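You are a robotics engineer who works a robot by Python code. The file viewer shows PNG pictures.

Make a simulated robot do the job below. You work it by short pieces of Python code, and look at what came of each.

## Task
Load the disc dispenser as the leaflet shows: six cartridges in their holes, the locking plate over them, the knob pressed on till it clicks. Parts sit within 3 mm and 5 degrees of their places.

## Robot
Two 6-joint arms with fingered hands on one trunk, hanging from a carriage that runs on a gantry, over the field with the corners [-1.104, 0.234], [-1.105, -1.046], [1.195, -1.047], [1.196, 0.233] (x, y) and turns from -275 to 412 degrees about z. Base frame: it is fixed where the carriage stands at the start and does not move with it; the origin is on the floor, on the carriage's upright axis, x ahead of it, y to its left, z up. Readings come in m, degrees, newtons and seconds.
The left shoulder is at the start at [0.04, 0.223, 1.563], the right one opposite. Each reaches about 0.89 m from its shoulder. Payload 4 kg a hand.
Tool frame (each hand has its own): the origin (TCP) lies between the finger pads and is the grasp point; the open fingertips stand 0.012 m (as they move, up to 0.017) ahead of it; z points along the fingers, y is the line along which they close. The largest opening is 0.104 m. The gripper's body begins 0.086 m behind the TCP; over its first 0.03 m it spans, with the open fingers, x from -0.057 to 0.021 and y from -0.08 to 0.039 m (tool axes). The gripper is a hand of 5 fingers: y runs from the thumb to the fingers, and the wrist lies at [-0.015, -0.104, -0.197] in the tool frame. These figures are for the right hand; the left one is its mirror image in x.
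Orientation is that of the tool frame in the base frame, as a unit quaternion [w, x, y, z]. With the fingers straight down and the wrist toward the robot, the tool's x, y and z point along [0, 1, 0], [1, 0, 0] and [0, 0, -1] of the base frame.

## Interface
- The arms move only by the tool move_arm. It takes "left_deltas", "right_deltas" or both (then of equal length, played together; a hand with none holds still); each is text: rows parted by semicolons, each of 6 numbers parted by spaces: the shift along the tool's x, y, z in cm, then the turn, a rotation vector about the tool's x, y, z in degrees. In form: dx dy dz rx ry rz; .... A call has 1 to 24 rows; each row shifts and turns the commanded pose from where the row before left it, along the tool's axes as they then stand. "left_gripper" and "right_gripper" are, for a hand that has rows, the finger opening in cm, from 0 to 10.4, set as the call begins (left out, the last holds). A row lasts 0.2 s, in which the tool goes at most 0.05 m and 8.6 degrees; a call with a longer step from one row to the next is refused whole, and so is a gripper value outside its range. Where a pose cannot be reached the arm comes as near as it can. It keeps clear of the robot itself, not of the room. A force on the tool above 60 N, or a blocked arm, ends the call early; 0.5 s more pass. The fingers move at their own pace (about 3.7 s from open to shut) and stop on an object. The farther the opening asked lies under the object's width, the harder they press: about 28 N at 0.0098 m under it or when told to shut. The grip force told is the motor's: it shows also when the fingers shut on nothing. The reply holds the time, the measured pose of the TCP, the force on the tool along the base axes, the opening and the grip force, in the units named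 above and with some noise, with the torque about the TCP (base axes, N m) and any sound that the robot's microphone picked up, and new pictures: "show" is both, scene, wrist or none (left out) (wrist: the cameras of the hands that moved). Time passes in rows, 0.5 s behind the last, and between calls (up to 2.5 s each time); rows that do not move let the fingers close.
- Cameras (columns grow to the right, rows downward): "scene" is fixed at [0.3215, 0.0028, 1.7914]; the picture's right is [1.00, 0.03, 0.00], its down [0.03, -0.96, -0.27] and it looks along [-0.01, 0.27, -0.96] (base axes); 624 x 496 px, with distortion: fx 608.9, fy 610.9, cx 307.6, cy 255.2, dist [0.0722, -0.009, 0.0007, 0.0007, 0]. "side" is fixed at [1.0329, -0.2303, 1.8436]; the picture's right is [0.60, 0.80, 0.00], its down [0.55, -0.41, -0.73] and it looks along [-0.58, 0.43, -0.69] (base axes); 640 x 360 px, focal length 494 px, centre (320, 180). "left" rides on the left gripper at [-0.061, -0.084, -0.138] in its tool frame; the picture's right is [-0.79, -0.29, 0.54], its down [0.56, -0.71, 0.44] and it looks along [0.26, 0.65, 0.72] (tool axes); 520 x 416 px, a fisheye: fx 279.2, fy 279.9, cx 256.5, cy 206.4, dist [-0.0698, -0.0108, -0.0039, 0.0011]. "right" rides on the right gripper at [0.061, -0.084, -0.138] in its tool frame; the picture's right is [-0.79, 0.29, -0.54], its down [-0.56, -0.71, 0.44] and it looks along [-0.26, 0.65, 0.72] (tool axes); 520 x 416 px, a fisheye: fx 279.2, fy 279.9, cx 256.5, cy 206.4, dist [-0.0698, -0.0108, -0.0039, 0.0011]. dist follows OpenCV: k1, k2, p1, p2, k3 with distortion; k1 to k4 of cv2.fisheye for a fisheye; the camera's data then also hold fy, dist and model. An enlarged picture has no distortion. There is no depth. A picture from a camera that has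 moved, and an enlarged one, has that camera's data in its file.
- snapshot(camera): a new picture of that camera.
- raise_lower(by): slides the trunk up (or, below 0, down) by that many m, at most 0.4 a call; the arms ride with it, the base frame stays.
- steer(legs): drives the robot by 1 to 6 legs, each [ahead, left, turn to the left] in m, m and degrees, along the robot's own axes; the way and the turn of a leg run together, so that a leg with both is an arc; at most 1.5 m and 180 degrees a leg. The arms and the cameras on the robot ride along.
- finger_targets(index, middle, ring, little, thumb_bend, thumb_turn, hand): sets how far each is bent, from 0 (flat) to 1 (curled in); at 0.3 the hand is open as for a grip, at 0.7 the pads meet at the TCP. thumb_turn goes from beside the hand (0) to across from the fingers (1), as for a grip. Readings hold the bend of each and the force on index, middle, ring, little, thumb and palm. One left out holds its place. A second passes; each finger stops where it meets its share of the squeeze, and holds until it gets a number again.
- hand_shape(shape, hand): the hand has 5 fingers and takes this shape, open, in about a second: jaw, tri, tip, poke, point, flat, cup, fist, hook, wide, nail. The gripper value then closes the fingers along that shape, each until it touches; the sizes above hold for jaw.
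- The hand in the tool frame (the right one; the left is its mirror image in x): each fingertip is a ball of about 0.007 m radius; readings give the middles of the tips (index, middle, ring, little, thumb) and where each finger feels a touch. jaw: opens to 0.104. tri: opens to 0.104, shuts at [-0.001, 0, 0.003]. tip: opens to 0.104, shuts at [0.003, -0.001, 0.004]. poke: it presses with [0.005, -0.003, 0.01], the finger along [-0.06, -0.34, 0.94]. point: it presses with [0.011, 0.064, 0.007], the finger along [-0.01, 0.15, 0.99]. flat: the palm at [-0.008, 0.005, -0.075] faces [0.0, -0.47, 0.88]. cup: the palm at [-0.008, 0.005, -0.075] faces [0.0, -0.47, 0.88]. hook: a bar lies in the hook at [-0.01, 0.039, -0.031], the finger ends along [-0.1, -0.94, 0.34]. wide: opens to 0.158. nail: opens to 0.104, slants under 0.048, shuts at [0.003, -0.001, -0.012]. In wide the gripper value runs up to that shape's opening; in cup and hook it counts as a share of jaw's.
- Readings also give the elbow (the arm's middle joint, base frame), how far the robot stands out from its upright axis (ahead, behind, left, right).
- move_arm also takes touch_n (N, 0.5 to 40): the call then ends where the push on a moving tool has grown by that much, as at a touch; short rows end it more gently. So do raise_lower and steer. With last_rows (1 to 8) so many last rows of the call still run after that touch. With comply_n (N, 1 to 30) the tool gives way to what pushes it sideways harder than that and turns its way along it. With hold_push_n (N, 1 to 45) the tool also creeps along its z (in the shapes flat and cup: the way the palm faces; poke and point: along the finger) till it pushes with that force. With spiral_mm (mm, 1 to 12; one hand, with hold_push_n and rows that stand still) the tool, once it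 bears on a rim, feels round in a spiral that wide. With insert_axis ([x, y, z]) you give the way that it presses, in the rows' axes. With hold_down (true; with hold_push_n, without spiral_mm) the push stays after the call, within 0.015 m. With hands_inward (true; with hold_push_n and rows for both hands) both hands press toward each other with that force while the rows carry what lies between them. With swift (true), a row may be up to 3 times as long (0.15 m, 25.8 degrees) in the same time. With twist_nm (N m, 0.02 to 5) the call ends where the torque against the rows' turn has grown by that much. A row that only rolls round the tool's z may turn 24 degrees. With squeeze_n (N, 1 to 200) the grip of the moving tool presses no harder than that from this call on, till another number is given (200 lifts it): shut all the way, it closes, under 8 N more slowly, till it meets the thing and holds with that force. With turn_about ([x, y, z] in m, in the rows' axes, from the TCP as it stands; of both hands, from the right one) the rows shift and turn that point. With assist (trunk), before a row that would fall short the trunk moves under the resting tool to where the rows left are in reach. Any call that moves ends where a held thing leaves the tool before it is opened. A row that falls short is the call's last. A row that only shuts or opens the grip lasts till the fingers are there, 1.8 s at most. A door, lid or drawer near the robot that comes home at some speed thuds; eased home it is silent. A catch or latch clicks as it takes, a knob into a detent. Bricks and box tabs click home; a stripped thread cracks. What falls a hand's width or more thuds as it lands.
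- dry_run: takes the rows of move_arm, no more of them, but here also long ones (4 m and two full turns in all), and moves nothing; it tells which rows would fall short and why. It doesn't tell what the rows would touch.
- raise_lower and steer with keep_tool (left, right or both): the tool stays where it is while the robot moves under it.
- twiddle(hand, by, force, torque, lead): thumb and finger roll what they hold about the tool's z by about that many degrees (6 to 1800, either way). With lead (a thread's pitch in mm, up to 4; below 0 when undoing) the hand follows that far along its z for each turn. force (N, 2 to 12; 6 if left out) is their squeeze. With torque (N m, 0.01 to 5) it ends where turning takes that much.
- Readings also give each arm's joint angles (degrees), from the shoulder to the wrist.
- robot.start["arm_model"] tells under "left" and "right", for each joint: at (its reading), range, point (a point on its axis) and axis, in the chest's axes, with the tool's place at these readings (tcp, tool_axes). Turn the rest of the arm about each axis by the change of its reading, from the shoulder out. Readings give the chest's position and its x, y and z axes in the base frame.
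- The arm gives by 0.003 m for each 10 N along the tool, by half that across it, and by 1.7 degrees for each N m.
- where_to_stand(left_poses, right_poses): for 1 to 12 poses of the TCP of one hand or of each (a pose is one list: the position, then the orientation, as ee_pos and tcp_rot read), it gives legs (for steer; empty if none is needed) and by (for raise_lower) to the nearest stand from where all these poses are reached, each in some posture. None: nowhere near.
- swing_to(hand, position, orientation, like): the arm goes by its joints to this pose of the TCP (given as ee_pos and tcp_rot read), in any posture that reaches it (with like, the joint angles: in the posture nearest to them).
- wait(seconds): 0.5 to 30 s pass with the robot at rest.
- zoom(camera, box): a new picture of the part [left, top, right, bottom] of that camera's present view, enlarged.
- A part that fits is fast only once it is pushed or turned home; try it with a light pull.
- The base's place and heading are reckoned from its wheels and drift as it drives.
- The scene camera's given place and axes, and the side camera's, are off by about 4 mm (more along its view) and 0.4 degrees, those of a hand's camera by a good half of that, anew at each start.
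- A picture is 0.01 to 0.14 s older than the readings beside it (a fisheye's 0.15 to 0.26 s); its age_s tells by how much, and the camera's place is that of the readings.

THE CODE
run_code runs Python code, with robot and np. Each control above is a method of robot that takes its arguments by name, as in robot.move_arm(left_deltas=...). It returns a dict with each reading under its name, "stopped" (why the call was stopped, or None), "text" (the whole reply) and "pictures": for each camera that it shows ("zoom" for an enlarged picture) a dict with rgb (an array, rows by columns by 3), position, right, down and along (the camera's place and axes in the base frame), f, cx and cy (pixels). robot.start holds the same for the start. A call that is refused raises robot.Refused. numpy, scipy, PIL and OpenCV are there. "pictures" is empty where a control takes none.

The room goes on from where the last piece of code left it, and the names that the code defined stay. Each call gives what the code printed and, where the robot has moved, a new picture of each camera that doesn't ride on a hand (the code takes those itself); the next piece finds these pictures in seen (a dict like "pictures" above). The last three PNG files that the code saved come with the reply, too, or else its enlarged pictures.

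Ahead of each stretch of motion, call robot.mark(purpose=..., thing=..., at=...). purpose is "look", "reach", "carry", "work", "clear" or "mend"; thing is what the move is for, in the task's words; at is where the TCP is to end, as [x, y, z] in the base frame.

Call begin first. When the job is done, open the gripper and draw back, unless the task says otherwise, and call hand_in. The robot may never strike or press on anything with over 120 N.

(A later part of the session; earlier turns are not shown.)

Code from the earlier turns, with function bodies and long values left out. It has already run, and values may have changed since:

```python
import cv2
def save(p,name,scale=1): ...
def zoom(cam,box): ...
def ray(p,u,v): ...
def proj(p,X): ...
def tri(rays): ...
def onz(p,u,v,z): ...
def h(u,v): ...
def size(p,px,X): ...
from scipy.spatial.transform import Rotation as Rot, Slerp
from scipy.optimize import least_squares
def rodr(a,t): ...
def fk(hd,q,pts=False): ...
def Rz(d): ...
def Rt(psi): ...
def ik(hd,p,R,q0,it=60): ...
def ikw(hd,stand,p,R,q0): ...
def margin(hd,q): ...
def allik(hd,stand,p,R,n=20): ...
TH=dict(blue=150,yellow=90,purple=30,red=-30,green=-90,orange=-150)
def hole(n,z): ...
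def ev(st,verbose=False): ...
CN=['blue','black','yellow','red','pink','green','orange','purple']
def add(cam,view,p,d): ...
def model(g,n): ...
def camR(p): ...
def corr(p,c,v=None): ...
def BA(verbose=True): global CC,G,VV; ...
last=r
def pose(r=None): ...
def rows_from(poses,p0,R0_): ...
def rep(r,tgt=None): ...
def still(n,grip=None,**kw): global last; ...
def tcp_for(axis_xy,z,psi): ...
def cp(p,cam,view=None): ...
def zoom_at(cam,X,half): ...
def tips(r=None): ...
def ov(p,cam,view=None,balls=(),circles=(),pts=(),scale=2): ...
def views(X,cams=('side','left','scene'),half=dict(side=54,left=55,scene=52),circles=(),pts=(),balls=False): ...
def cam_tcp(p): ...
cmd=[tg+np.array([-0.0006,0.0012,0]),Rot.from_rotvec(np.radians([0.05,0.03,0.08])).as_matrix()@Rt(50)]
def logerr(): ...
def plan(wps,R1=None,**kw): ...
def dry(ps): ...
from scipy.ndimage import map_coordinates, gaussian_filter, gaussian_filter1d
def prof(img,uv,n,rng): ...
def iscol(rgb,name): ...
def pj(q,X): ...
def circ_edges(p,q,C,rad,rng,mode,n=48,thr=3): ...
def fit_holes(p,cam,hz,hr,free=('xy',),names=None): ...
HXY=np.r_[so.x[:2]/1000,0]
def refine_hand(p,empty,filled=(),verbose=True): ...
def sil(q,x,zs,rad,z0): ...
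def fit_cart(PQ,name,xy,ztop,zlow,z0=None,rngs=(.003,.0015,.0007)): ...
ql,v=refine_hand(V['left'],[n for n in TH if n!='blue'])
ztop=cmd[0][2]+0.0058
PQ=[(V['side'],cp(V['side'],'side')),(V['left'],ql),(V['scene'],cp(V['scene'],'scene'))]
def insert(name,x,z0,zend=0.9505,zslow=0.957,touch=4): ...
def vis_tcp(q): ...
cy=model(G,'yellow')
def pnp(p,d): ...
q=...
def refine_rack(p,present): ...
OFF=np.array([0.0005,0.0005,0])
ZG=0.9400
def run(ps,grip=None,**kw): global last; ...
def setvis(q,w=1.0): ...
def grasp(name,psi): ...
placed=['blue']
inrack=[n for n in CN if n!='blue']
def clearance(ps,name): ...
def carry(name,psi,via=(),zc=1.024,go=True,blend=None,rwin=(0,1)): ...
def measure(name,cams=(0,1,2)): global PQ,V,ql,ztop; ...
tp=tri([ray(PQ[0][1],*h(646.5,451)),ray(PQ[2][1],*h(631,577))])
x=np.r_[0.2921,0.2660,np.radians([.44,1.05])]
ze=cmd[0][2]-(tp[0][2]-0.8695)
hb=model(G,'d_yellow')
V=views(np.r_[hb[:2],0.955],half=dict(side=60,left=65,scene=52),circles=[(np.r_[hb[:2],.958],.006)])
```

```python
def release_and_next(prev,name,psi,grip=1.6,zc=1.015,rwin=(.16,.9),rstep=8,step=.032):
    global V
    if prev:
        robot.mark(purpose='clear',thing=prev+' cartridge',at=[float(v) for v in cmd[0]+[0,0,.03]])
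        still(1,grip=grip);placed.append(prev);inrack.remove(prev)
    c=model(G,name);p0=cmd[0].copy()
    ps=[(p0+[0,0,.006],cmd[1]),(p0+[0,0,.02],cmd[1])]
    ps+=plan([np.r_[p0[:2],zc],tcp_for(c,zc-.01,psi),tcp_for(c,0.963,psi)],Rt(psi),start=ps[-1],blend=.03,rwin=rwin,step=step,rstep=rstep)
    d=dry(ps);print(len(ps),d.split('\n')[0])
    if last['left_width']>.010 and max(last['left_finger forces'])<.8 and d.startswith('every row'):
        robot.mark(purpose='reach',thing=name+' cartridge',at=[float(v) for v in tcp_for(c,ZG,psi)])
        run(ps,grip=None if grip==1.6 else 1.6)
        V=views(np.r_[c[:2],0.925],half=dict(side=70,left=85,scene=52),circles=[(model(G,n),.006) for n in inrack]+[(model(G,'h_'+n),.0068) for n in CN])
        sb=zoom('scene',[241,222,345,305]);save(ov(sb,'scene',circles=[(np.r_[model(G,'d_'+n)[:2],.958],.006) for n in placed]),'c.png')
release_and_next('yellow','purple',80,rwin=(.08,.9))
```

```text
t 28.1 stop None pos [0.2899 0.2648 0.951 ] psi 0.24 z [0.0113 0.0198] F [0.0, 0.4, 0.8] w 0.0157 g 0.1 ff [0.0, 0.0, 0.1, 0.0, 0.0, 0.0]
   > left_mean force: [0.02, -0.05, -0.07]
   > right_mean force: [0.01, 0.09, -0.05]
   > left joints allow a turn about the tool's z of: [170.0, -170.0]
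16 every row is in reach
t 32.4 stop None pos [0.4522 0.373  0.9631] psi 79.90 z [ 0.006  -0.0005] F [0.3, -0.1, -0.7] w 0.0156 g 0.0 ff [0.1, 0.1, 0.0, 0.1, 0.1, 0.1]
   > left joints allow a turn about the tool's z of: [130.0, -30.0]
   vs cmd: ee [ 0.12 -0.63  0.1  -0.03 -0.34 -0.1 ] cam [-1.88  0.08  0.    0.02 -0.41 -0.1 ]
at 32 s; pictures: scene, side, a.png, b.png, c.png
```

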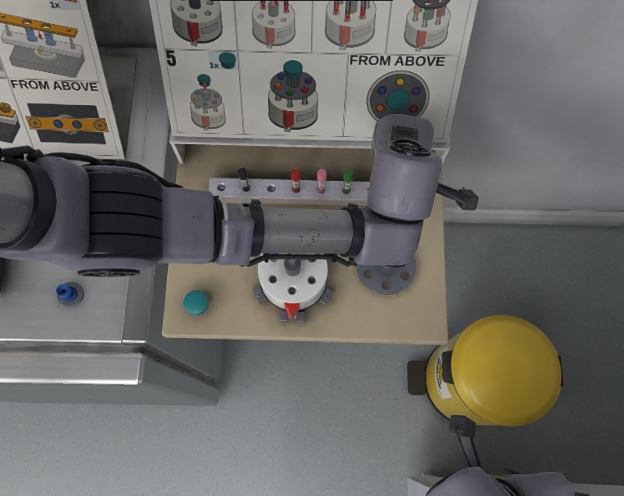

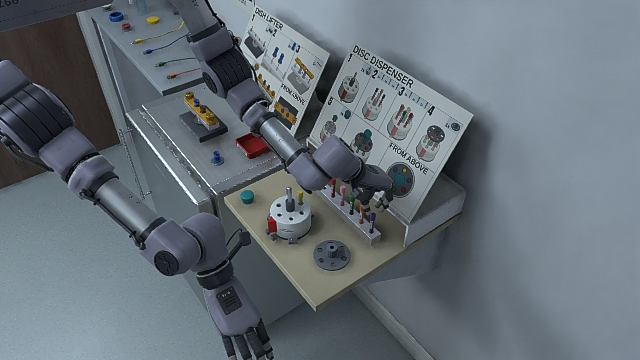

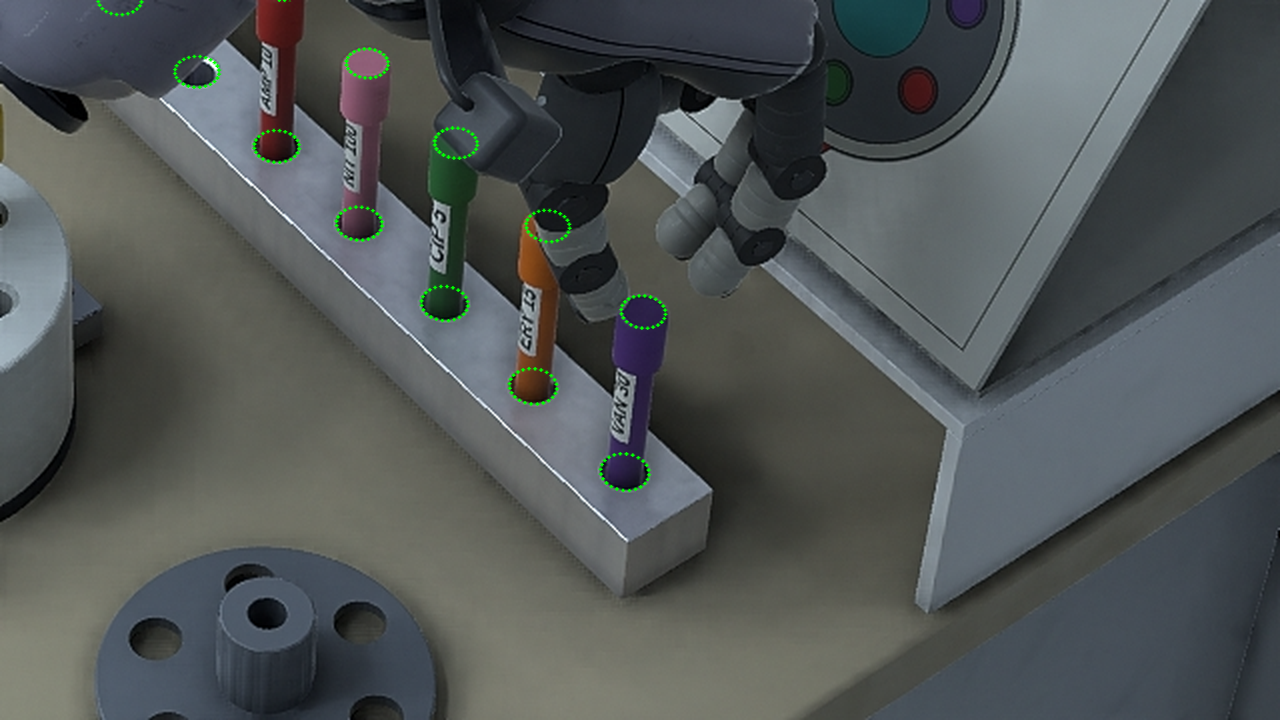

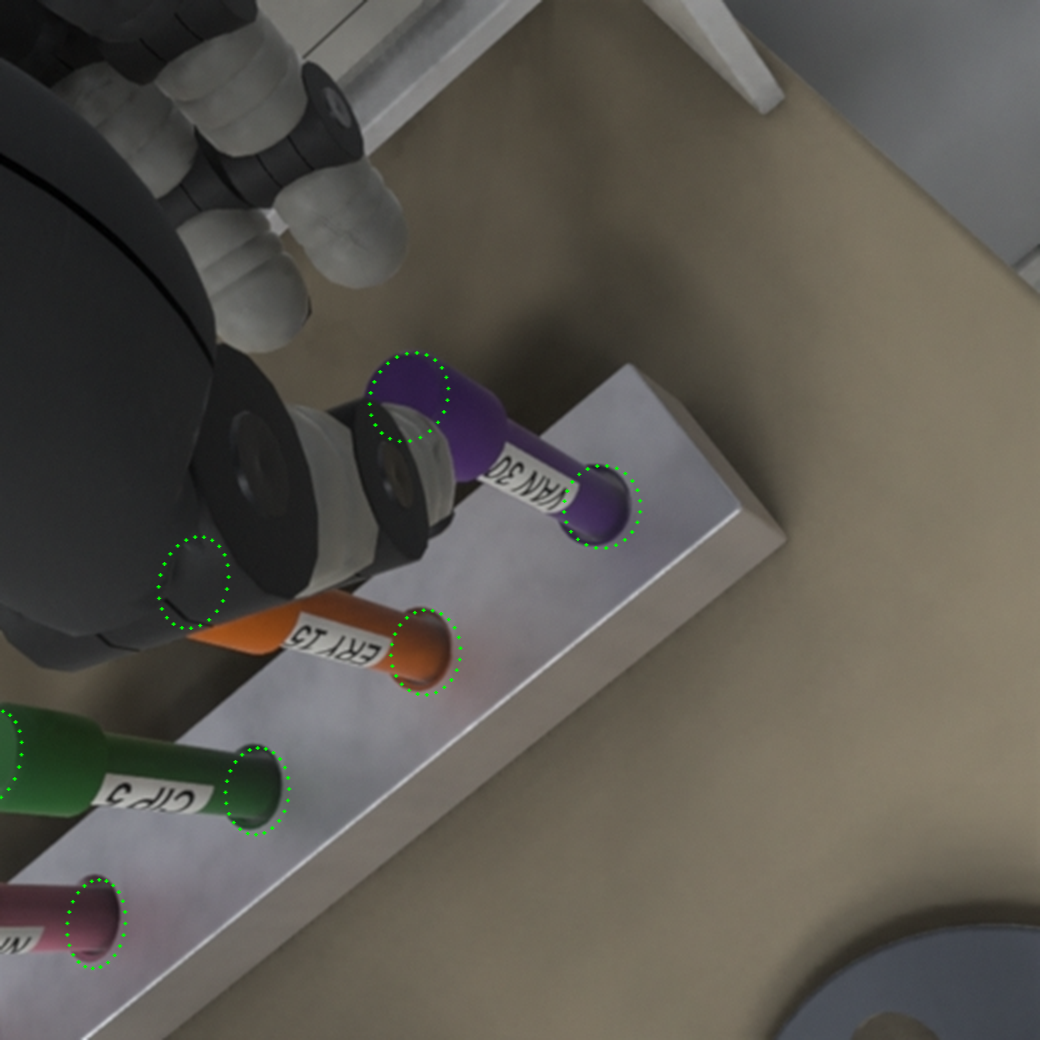

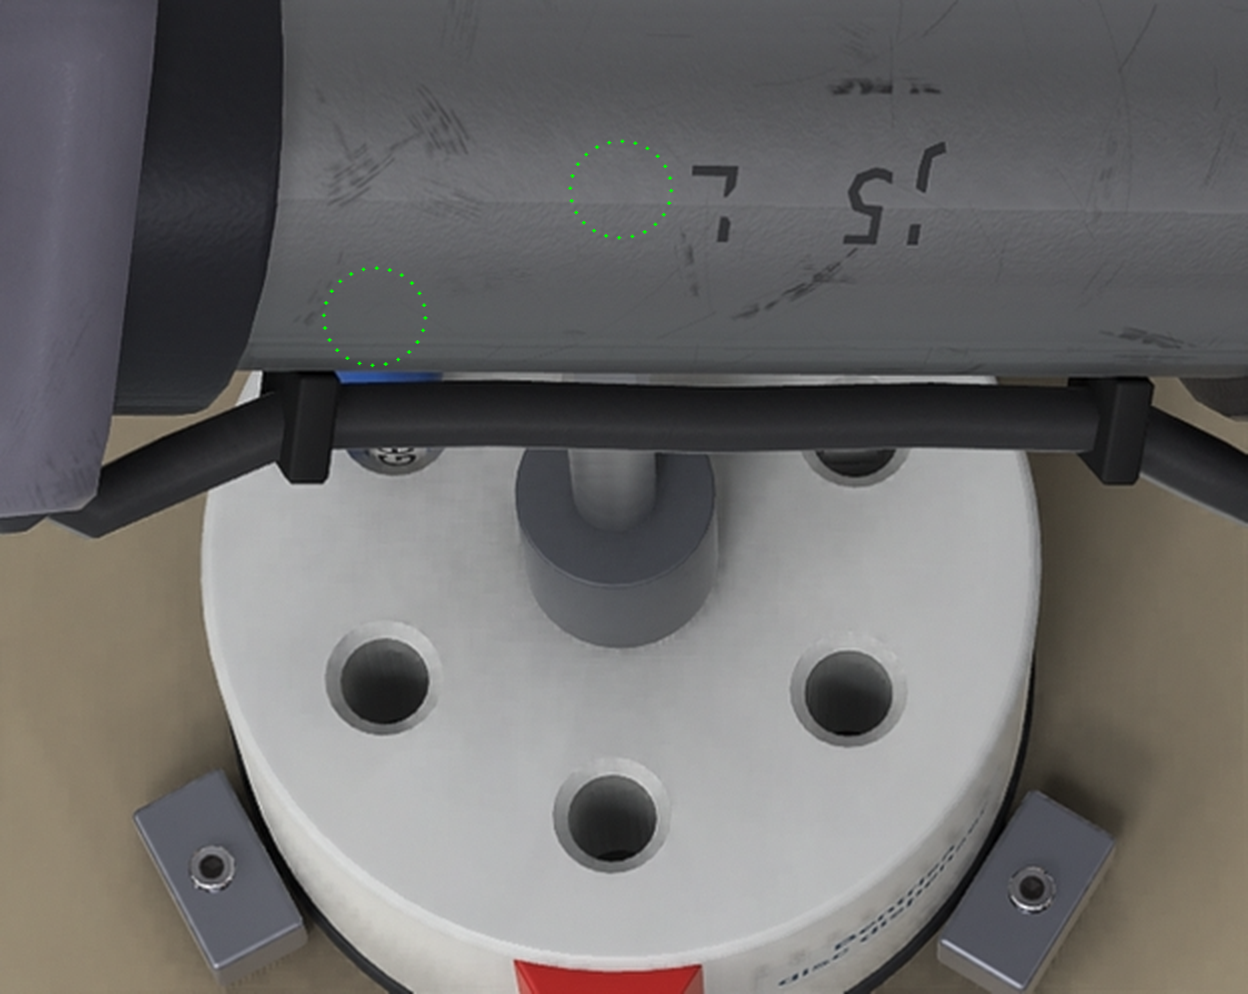

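```python
q=pnp(V['left'],dict(purple=(404,396),h_purple=(594,504),h_orange=(418,649),h_green=(252,786),h_pink=(92,919),rack_fr_top=(740,510),rack_br_top=(629,364),rack_fr_bot=(787,539)))
setvis(q)
if grasp('purple',80) and last['left_grip_force']>4 and last['left_width']>0.001:
    if carry('purple',80): x=measure('purple')
```

```text
pnp [-0.0101 -0.5574 -1.9223 -0.5734  2.5693 -2.2666] res 2.0125778651558335
vis-cmd [ 0.2169 -1.0487  1.0508] [-0.0811 -0.5753 -0.0583] vis-ee [ 0.0983 -0.4163  0.9508]
t 33.6 stop None pos [0.4513 0.3722 0.9386] psi 80.13 z [0.0005 0.006 ] F [0.5, 0.4, 0.4] w 0.0156 g 0.1 ff [0.1, 0.0, 0.1, 0.0, 0.0, 0.0]
   > left joints allow a turn about the tool's z of: [120.0, -20.0]
   vs cmd: ee [-0.78 -1.43 -1.4   0.34 -0.03  0.13] cam [-0.68 -0.72 -0.2   0.18  0.07  0.15]
t 34.9 stop None pos [0.4509 0.3722 0.9383] psi 80.13 z [-0.0016  0.0042] F [-0.3, 0.2, -0.1] w 0.0067 g 8.3 ff [4.3, 3.6, 0.0, 0.0, 7.5, 0.0]
   > left_mean force: [0.14, -0.01, 0.01]
   > left_touch: [[-0.004, 0.0071, 0.004], [0.0065, 0.0086, 0.0039], -, -, [-0.0006, -0.0036, 0.0033]]
   > right_mean force: [-0.03, -0.17, -0.03]
   > left joints allow a turn about the tool's z of: [120.0, -20.0]
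[[-0.0056, 0.0124, 0.0037], [0.0102, 0.0113, 0.0038], [0.0265, -0.0077, -0.0596], [0.0417, -0.0103, -0.0662], [-0.0003, -0.0102, 0.0035]]
13 [(11, 'body'), (16, 'collar'), (16, 'orange'), (22, 'yellow*')] every row is in reach
t 38.0 stop None pos [0.3211 0.2503 1.0064] psi 80.13 z [-0.0016  0.0042] F [-0.8, -0.1, 0.2] w 0.0062 g 8.1 ff [4.3, 3.7, 0.0, 0.0, 7.7, 0.0]
   > left_touch: [[-0.004, 0.0067, 0.0033], [0.0057, 0.0084, 0.0036], -, -, [0.0007, -0.0041, 0.0026]]
   > left joints allow a turn about the tool's z of: [200.0, -60.0]
   vs cmd: ee [ 0.84  0.02 -2.6   0.24  0.09  0.13] cam [-0.36  1.33 -2.5   0.27  0.06  0.14]
hand cam refine [-0.0956 -0.0511 -3.1366  0.035   4.4663 -3.5807] 165 med 0.13083265440951922
vis-cmd [ 0.346  -0.5644 -0.154 ] vis-ee [-0.4975 -0.5867  2.446 ]
purple axis at z 0.925 [0.306  0.2616] tilt deg [-0.4502 -0.6142] n [(2, 2), (0, 0)] med mm 0.023 sd mm [25.7795 19.7026]
purple axis at z 0.925 [0.32   0.2484] tilt deg [-0.8655  4.7021] n [(49, 20), (21, 14), (0, 0)] med mm 0.096 sd mm [0.1864 0.2178]
tip off mm [ 0.1608 -2.4136]
at 38 s; pictures: scene, side, a.png, b.png, c.png
```

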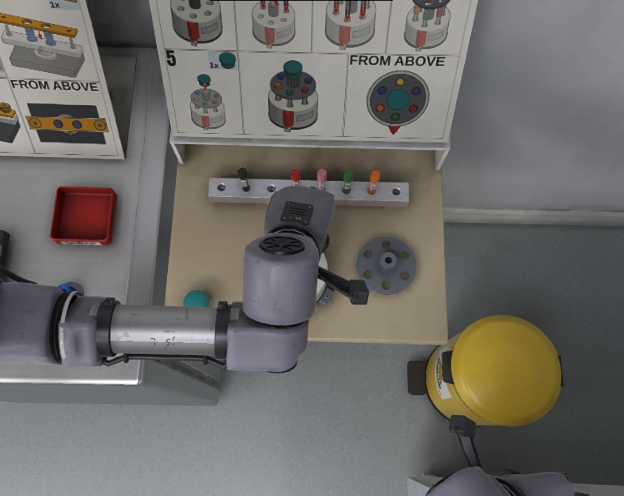

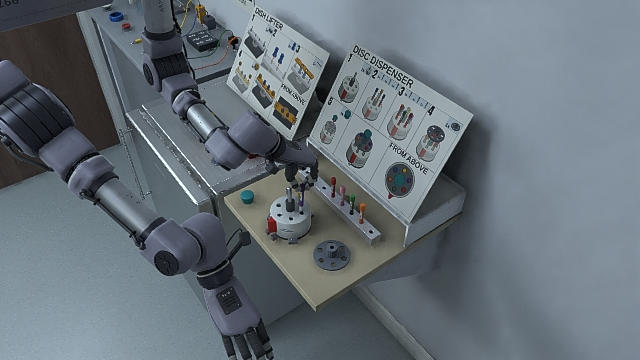

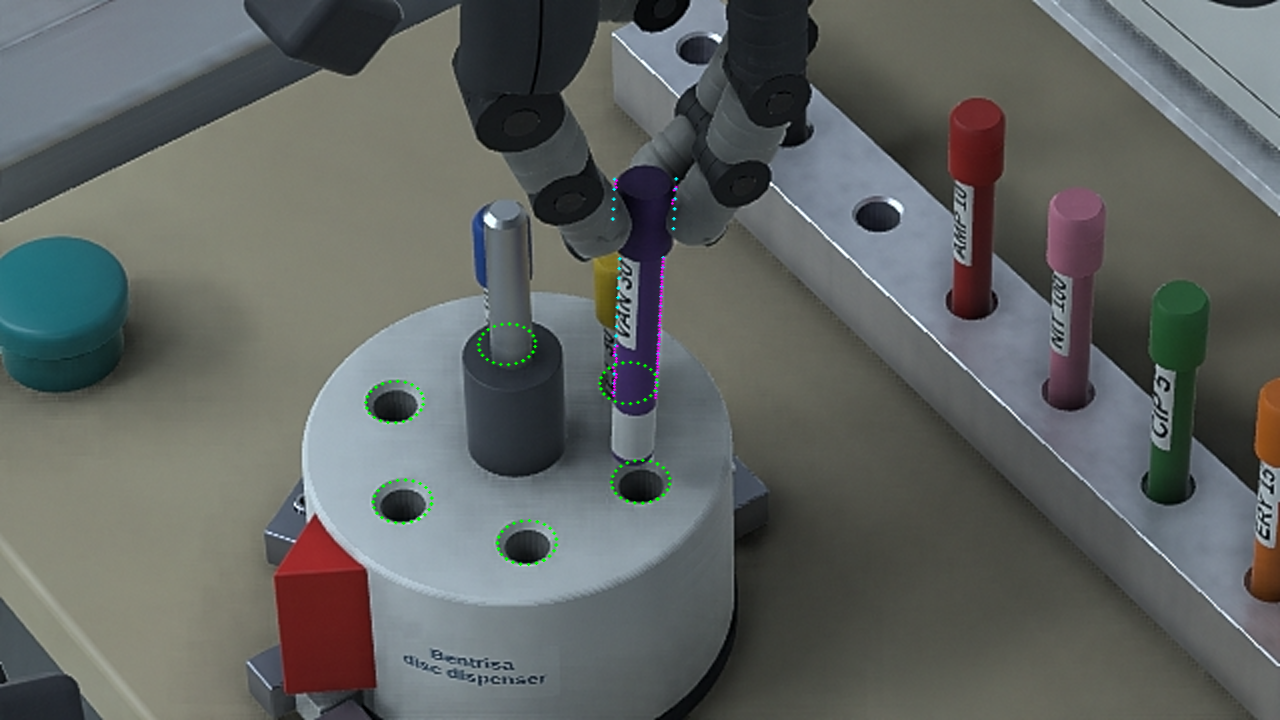

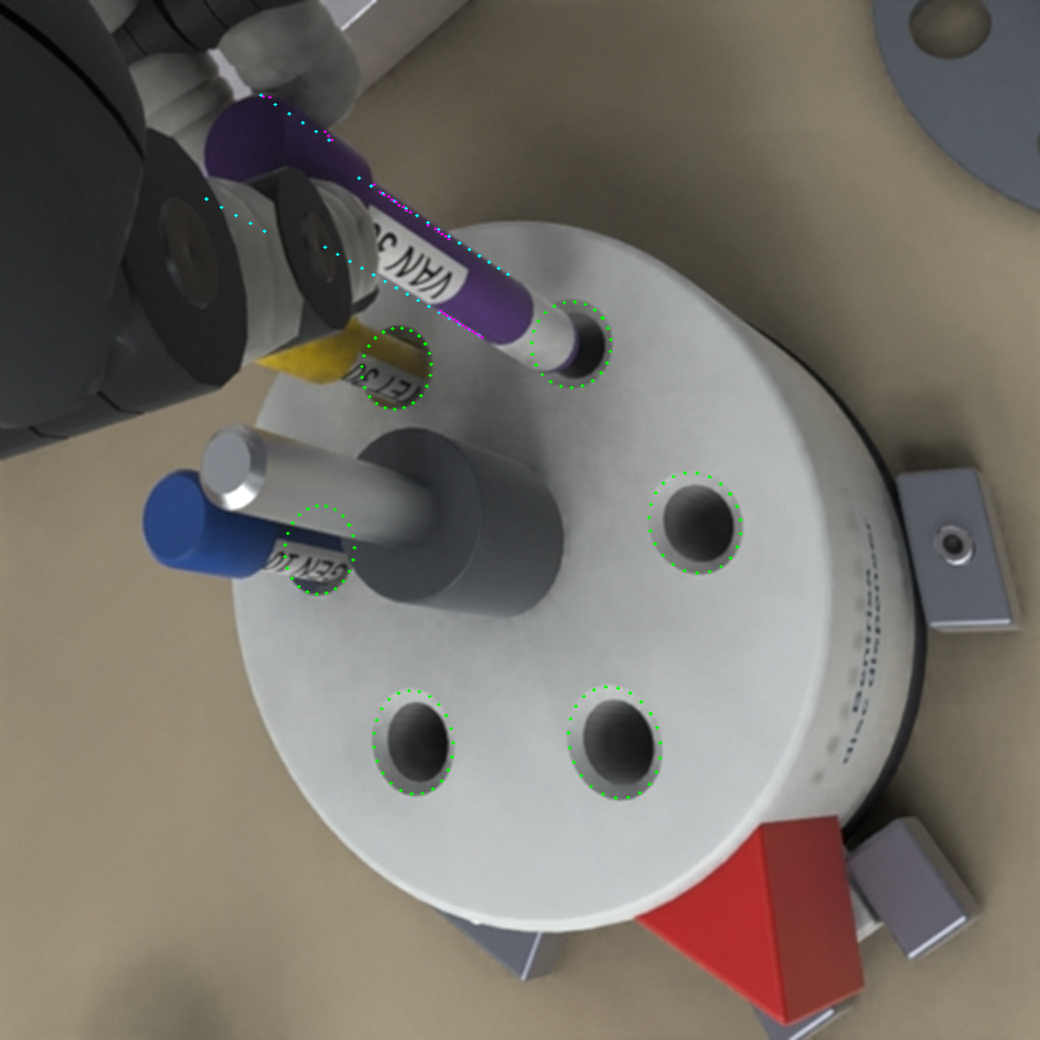

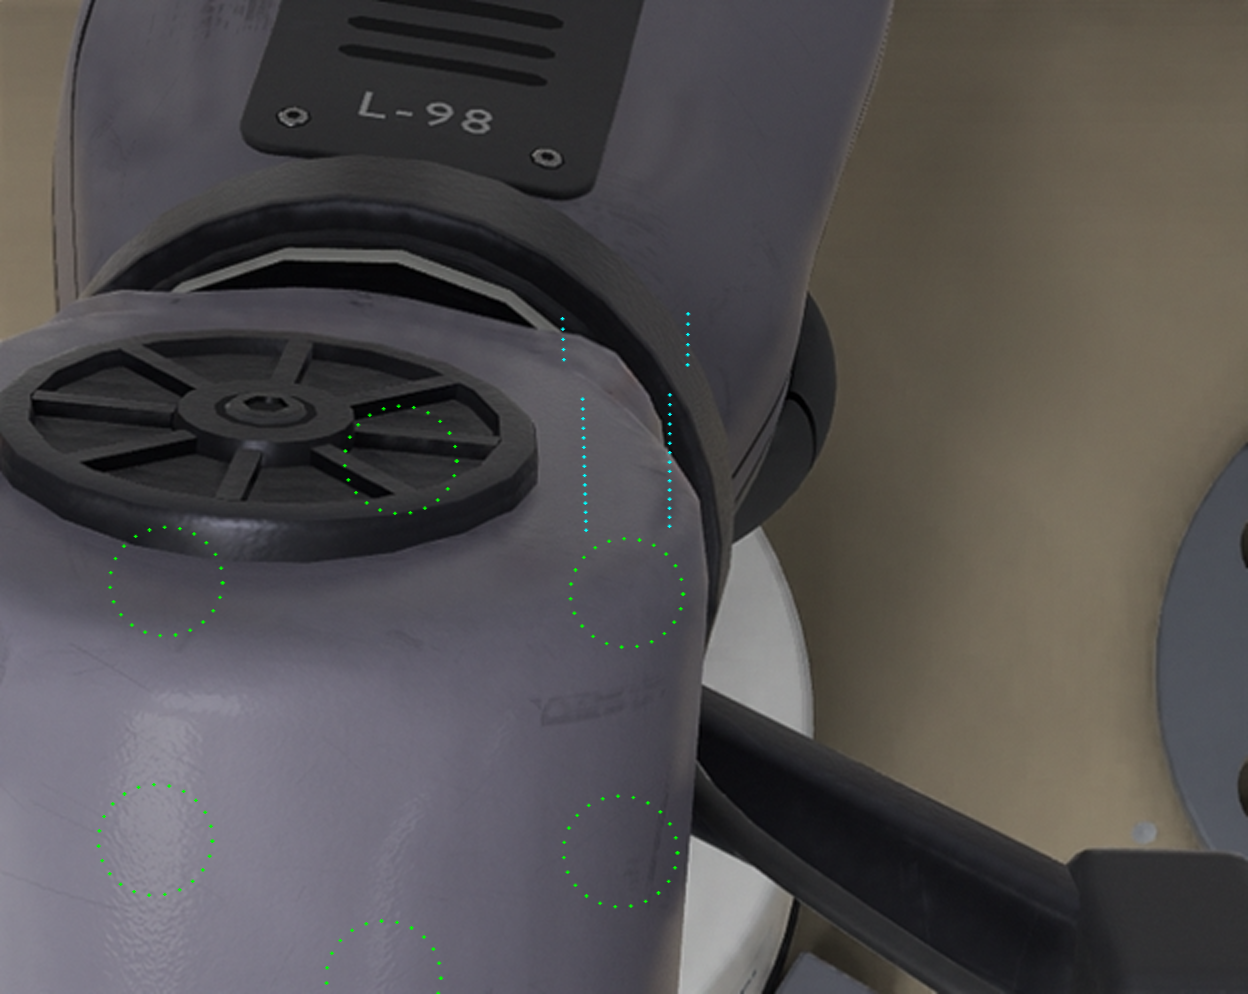

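```python
qs_=PQ[0][1]
for a,b in (((646,185),(246,142)),((635,401),(501,309)),((633,450),(549,341))): print(tri([ray(qs_,*h(*a)),ray(ql,*h(*b))]))
def cart_pts(q,x):
    # x: tip xyz, tilt x, y, band height, band low, length
    d=np.array([x[3],x[4],1.]);d/=np.linalg.norm(d);T=x[:3];L=x[7]
    ss=np.r_[np.arange(.002,.060,.001),np.arange(.071,.086,.001)];rad=np.where(ss>.068,.007,.005)[:,None];A=T+ss[:,None]*d
    w=np.cross(T-q['position'],d);w/=np.linalg.norm(w);u=np.cross(w,d);u*=np.sign(u@(q['position']-T))
    X=[A+w*rad,A-w*rad];Tn=[np.tile(d,(len(A),1))]*2
    def arc(s_,r_,a0,a1,n):
        t=np.radians(np.linspace(a0,a1,n))[:,None];X.append(T+s_*d+r_*(np.cos(t)*u+np.sin(t)*w));Tn.append(-np.sin(t)*u+np.cos(t)*w)
    arc(x[5],.005,-70,70,30);arc(x[6],.005,-60,60,20);arc(L-.0006,.0065,110,250,30)
    return np.concatenate(X),np.concatenate(Tn)
def fit2(PQ,x,rngs=(.0012,.0007,.0005),show=True):
    x=np.r_[x[:5],BAND]
    for rg in rngs:
        E=[]
        for p,q in PQ:
            X,Tn=cart_pts(q,x);uv=pj(q,X);tg=pj(q,X+1e-4*Tn)-uv;N=np.c_[tg[:,1],-tg[:,0]];N/=np.linalg.norm(N,axis=1)[:,None]
            k_=q['f']/((x[:3]-q['position'])@q['along']);rng=max(1.5,rg*k_)
            tt,pr,ok=prof(p['rgb'].astype(float),uv,N,rng);sc_=np.linalg.norm(gaussian_filter1d(pr,2,axis=1,order=1)*4,axis=-1);sc_[:,np.abs(tt)>rng]=0
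            k=sc_.argmax(1);ok&=(sc_.max(1)>9)&(np.abs(tt[k])<rng-.26);E.append((q,ok,uv+tt[k][:,None]*N,N,k_/1000))
        f=lambda x:np.r_[np.concatenate([(((pj(q,cart_pts(q,x)[0])-uv)*N).sum(1)/k)[ok] for q,ok,uv,N,k in E]),x[3:5]/.5,np.tile((x[5:]-BAND)/BSD,4)]
        so=least_squares(f,x,loss='cauchy',f_scale=.12,x_scale=[.001]*3+[.02]*2+[.001]*3);x=so.x
    sdv=np.sqrt(np.diag(np.linalg.pinv(so.jac.T@so.jac)))*.15
    print('tip',x[:3],'tilt',np.degrees(x[3:5]),'shape',x[5:],'n',[int(e[1].sum()) for e in E],'med %.3f'%np.median(np.abs(so.fun)),'sd',sdv[:3]*1000,np.degrees(sdv[3:5]))
    if show:
        for (p,q),e,fn in zip(PQ,E,'abc'):
            im=cv2.resize(p['rgb'],None,fx=2,fy=2,interpolation=cv2.INTER_CUBIC)
            for u,v in (pj(q,cart_pts(q,x)[0][::3])+.5)*2-.5: cv2.circle(im,(int(u*8),int(v*8)),8,(0,255,255),-1,cv2.LINE_AA,3)
            save(im,fn+'.png')
    return x
BAND=np.array([.0155,.001,.088]);BSD=.02
y=fit2(PQ[:2],np.r_[0.3197,0.2486,0.9245,np.radians([0.3,3.7])],rngs=(.002,.0012,.0007,.0005))
print(model(G,'d_purple'))
```

```text
(array([0.3204, 0.2546, 1.0104]), [0.0001279886536121292, 0.0001279886536121115])
(array([0.3195, 0.2503, 0.941 ]), [9.957446204856704e-06, 9.957446204594057e-06])
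(array([0.3196, 0.2489, 0.9247]), [0.0003152445795079672, 0.0003152445795078694])
tip [0.3197 0.2485 0.9252] tilt [0.2131 4.1665] shape [0.0163 0.0015 0.0858] n [189, 186] med 0.112 sd [0.0598 0.1107 1.1791] [0.0845 0.1177]
[0.3199 0.2509 0.913 ]
at 38 s; pictures: a.png, b.png
```

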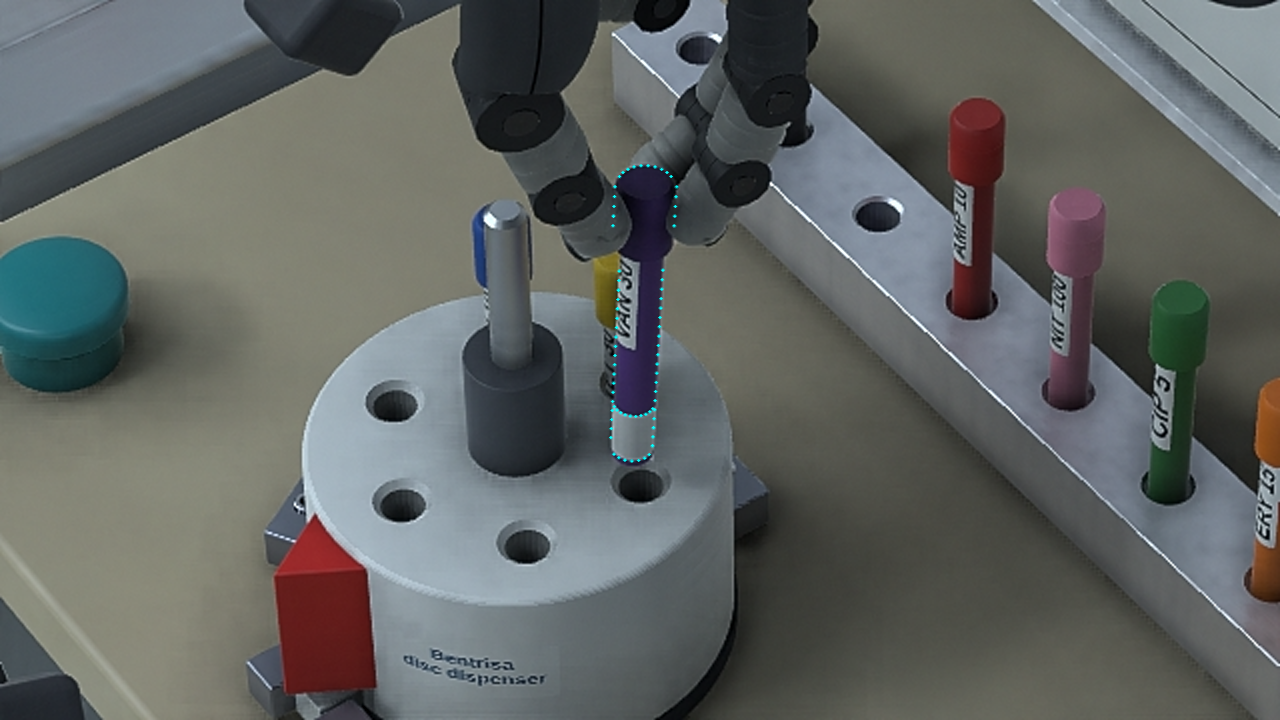

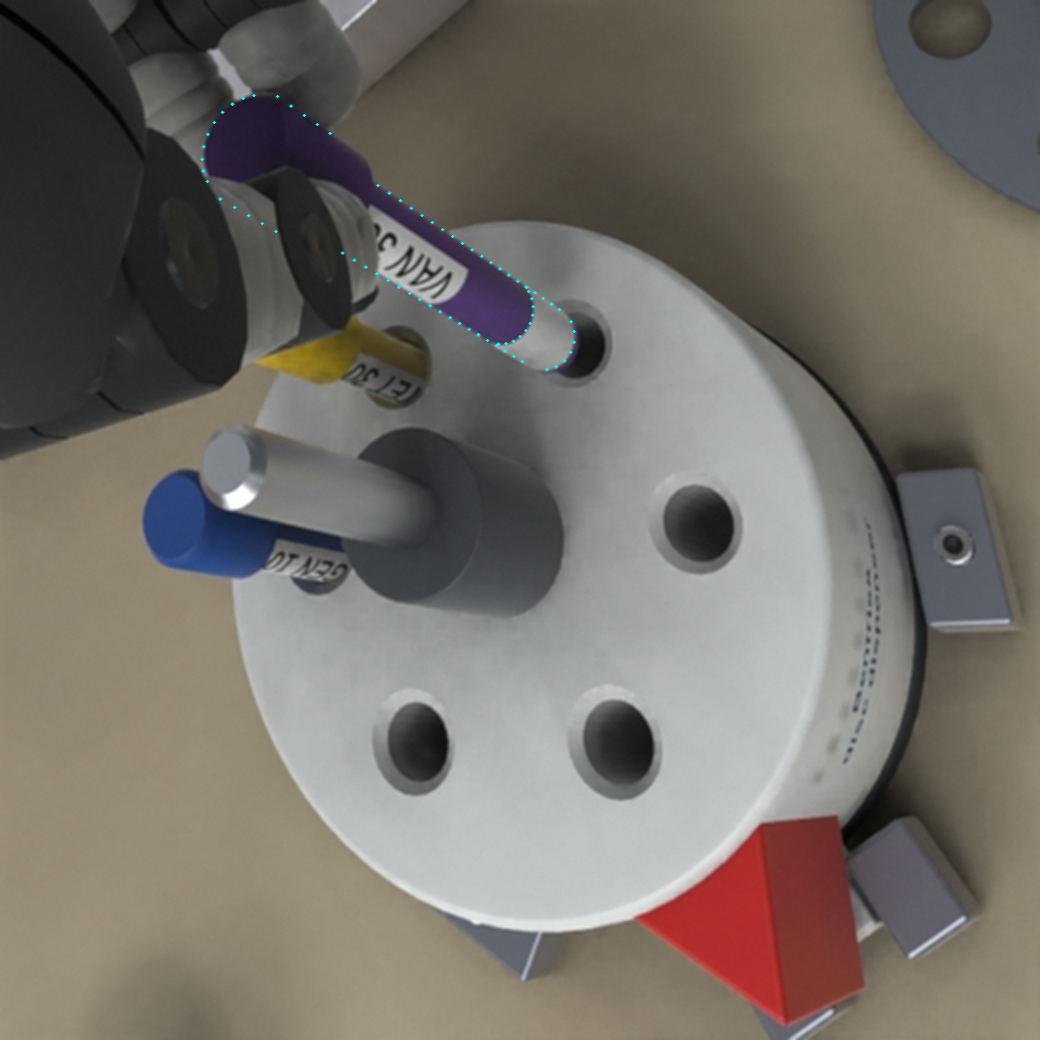

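```python
BAND=np.array([.0163,.0015,.0858]);BSD=.0005
o,d=ray(ql,*h(174,524));c=model(G,'d_blue');t=((c-o)[:2]@d[:2])/(d[:2]@d[:2]);print('blue top',o+t*d)
def insert(name,y,zb=0.8705,touch=4):
    hb=model(G,'d_'+name)+HXY;p0,Ra=cmd[0].copy(),cmd[1].copy();tip=y[:3]
    d=np.array([y[3],y[4],1.]);d/=np.linalg.norm(d);rv=np.cross(d,[0,0,1.])
    n=int(np.ceil((tip[2]-.006-zb-.005)/.005));zs=np.r_[tip[2]-.002,np.linspace(tip[2]-.006,zb+.005,n+1),np.linspace(zb+.005,zb,4)[1:]]
    ps=[]
    for i,z in enumerate(zs):
        t=min(1,(i+1)/1.7);dR=Rot.from_rotvec(rv*t).as_matrix();ps.append((np.r_[tip[:2]+(hb-tip)[:2]*t,z]+dR@(p0-tip),dR@Ra))
    robot.mark(purpose='carry',thing=name+' cartridge',at=[float(v) for v in ps[-1][0]])
    print('shift mm',(ps[-1][0]-p0)*1000)
    r=run(ps,touch_n=touch);print(last['left_fingertips'],last['left_torque']);return r
insert('purple',y)
hb=model(G,'d_purple')
V=views(np.r_[hb[:2],0.955],cams=('side','left'),half=dict(side=60,left=85,scene=52),circles=[(np.r_[hb[:2],.957],.006)])
```

```text
blue top [0.2621 0.2502 0.9559]
shift mm [ -0.066   -3.7479 -54.8308]
t 41.1 stop None pos [0.3204 0.2456 0.9527] psi 80.21 z [-0.0037  0.0745] F [-0.6, 1.3, 0.6] w 0.0064 g 7.6 ff [4.7, 4.2, 0.0, 0.0, 6.9, 0.1]
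   > left_touch: [[-0.0037, 0.0075, 0.0031], [0.0056, 0.0068, 0.0044], -, -, [0.0, -0.0053, 0.0032]]
   > left joints allow a turn about the tool's z of: [250.0, -90.0]
   vs cmd: ee [ 0.21 -0.93 -1.47  0.12  0.4   0.26] cam [-0.4  -0.24 -1.48  0.05  0.37  0.15]
[[-0.0064, 0.0108, 0.0025], [0.0102, 0.0095, 0.005], [0.0269, -0.0038, -0.0663], [0.0433, -0.0076, -0.0703], [0.0007, -0.01, 0.0027]] [-0.01, 0.0, -0.02]
at 41 s; pictures: scene, side, a.png, b.png
```

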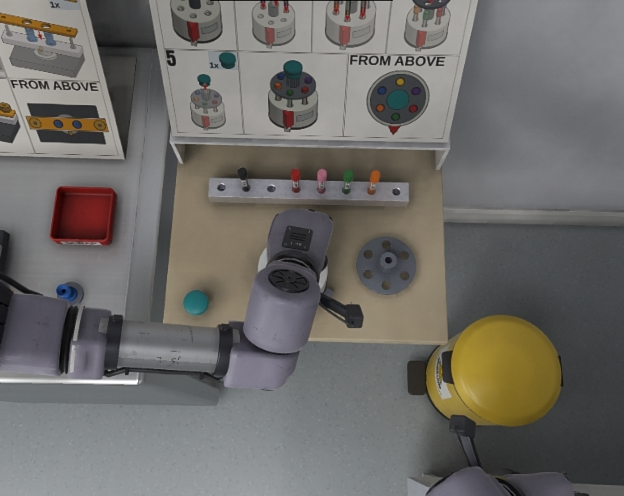

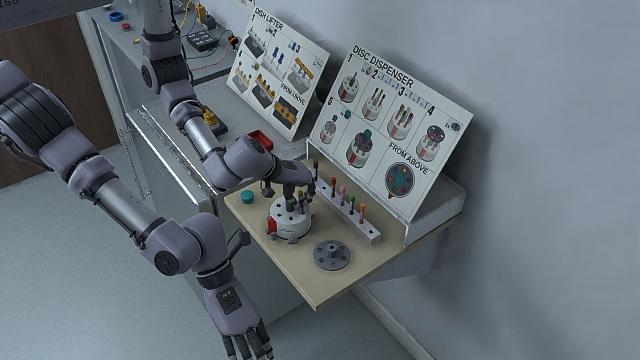

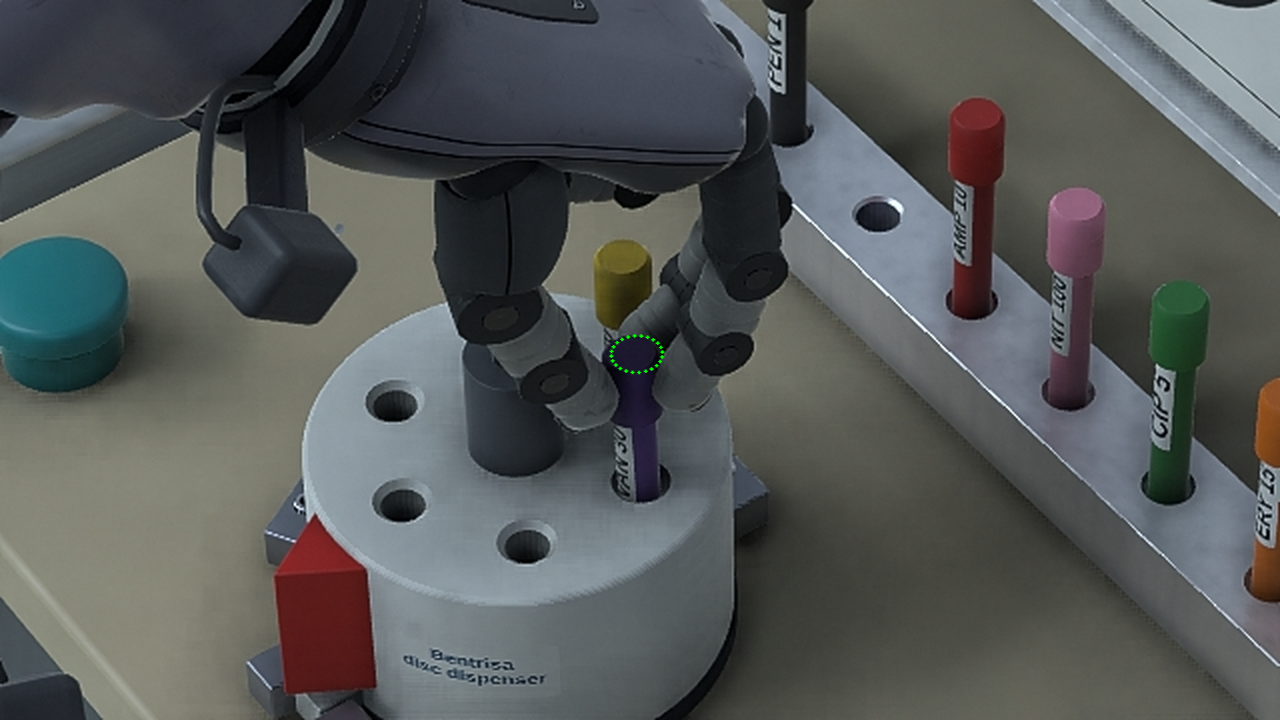

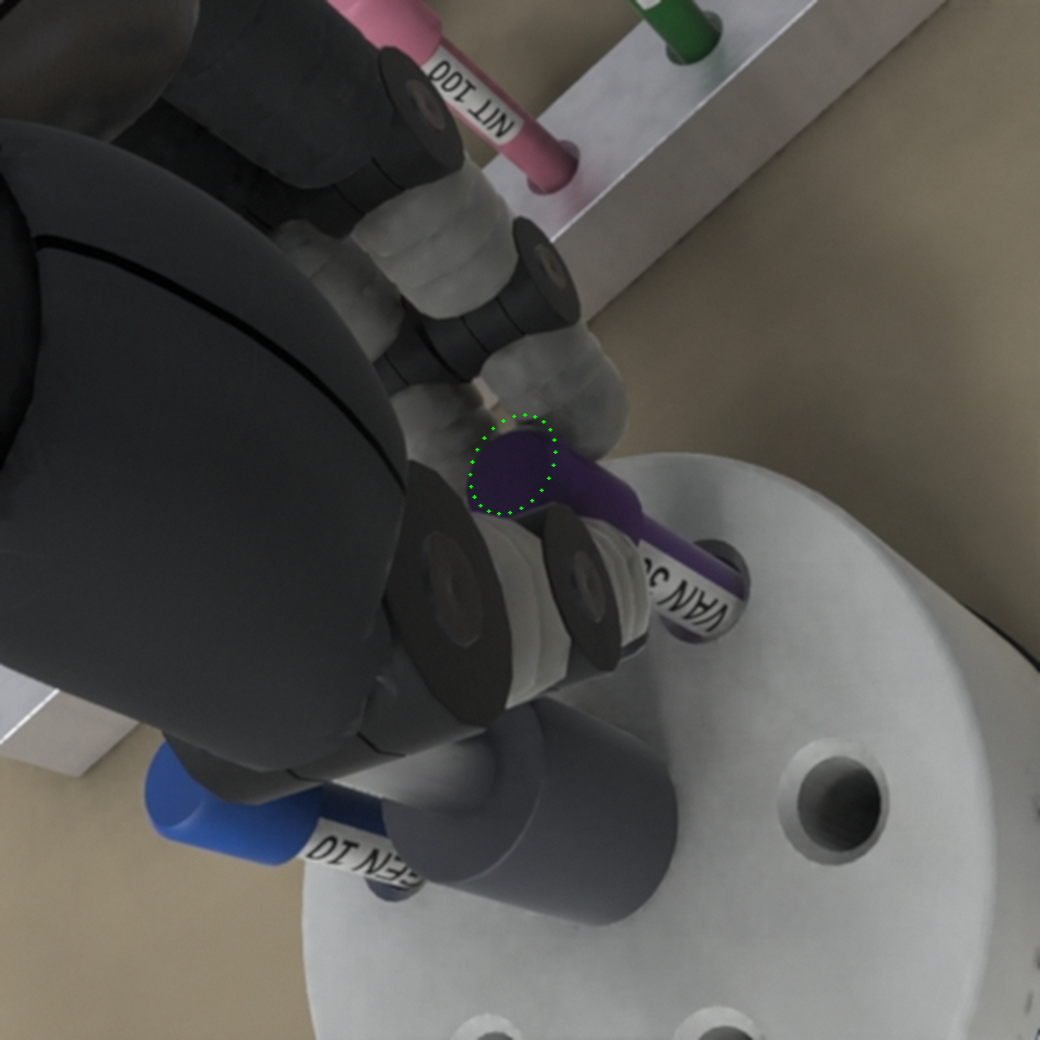

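```python
release_and_next('purple','red',20,rwin=(.15,.92))
```

```text
t 42.6 stop None pos [0.3203 0.2442 0.9531] psi 80.21 z [-0.004   0.0705] F [-0.3, 0.2, -0.9] w 0.0156 g 0.0 ff [0.0, 0.1, 0.3, 0.1, 0.0, 0.0]
   > left_mean force: [0.02, 0.73, 0.6]
   > left_touch: [-, -, [0.0272, -0.0098, -0.0387], -, -]
   > right_mean force: [0.04, -0.08, -0.18]
   > left joints allow a turn about the tool's z of: [250.0, -90.0]
14 every row is in reach
t 46.1 stop None pos [0.2903 0.3705 0.9628] psi 20.20 z [-0.0066  0.0046] F [-0.1, 0.0, -0.1] w 0.0157 g 0.1 ff [0.0, 0.0, 0.0, 0.0, 0.1, 0.0]
   > left joints allow a turn about the tool's z of: [170.0, -160.0]
   vs cmd: ee [-1.08 -3.16 -0.2   0.26  0.38  0.2 ] cam [ 0.26 -2.23 -0.2   0.27  0.35  0.21]
at 46 s; pictures: scene, side, a.png, b.png, c.png
```

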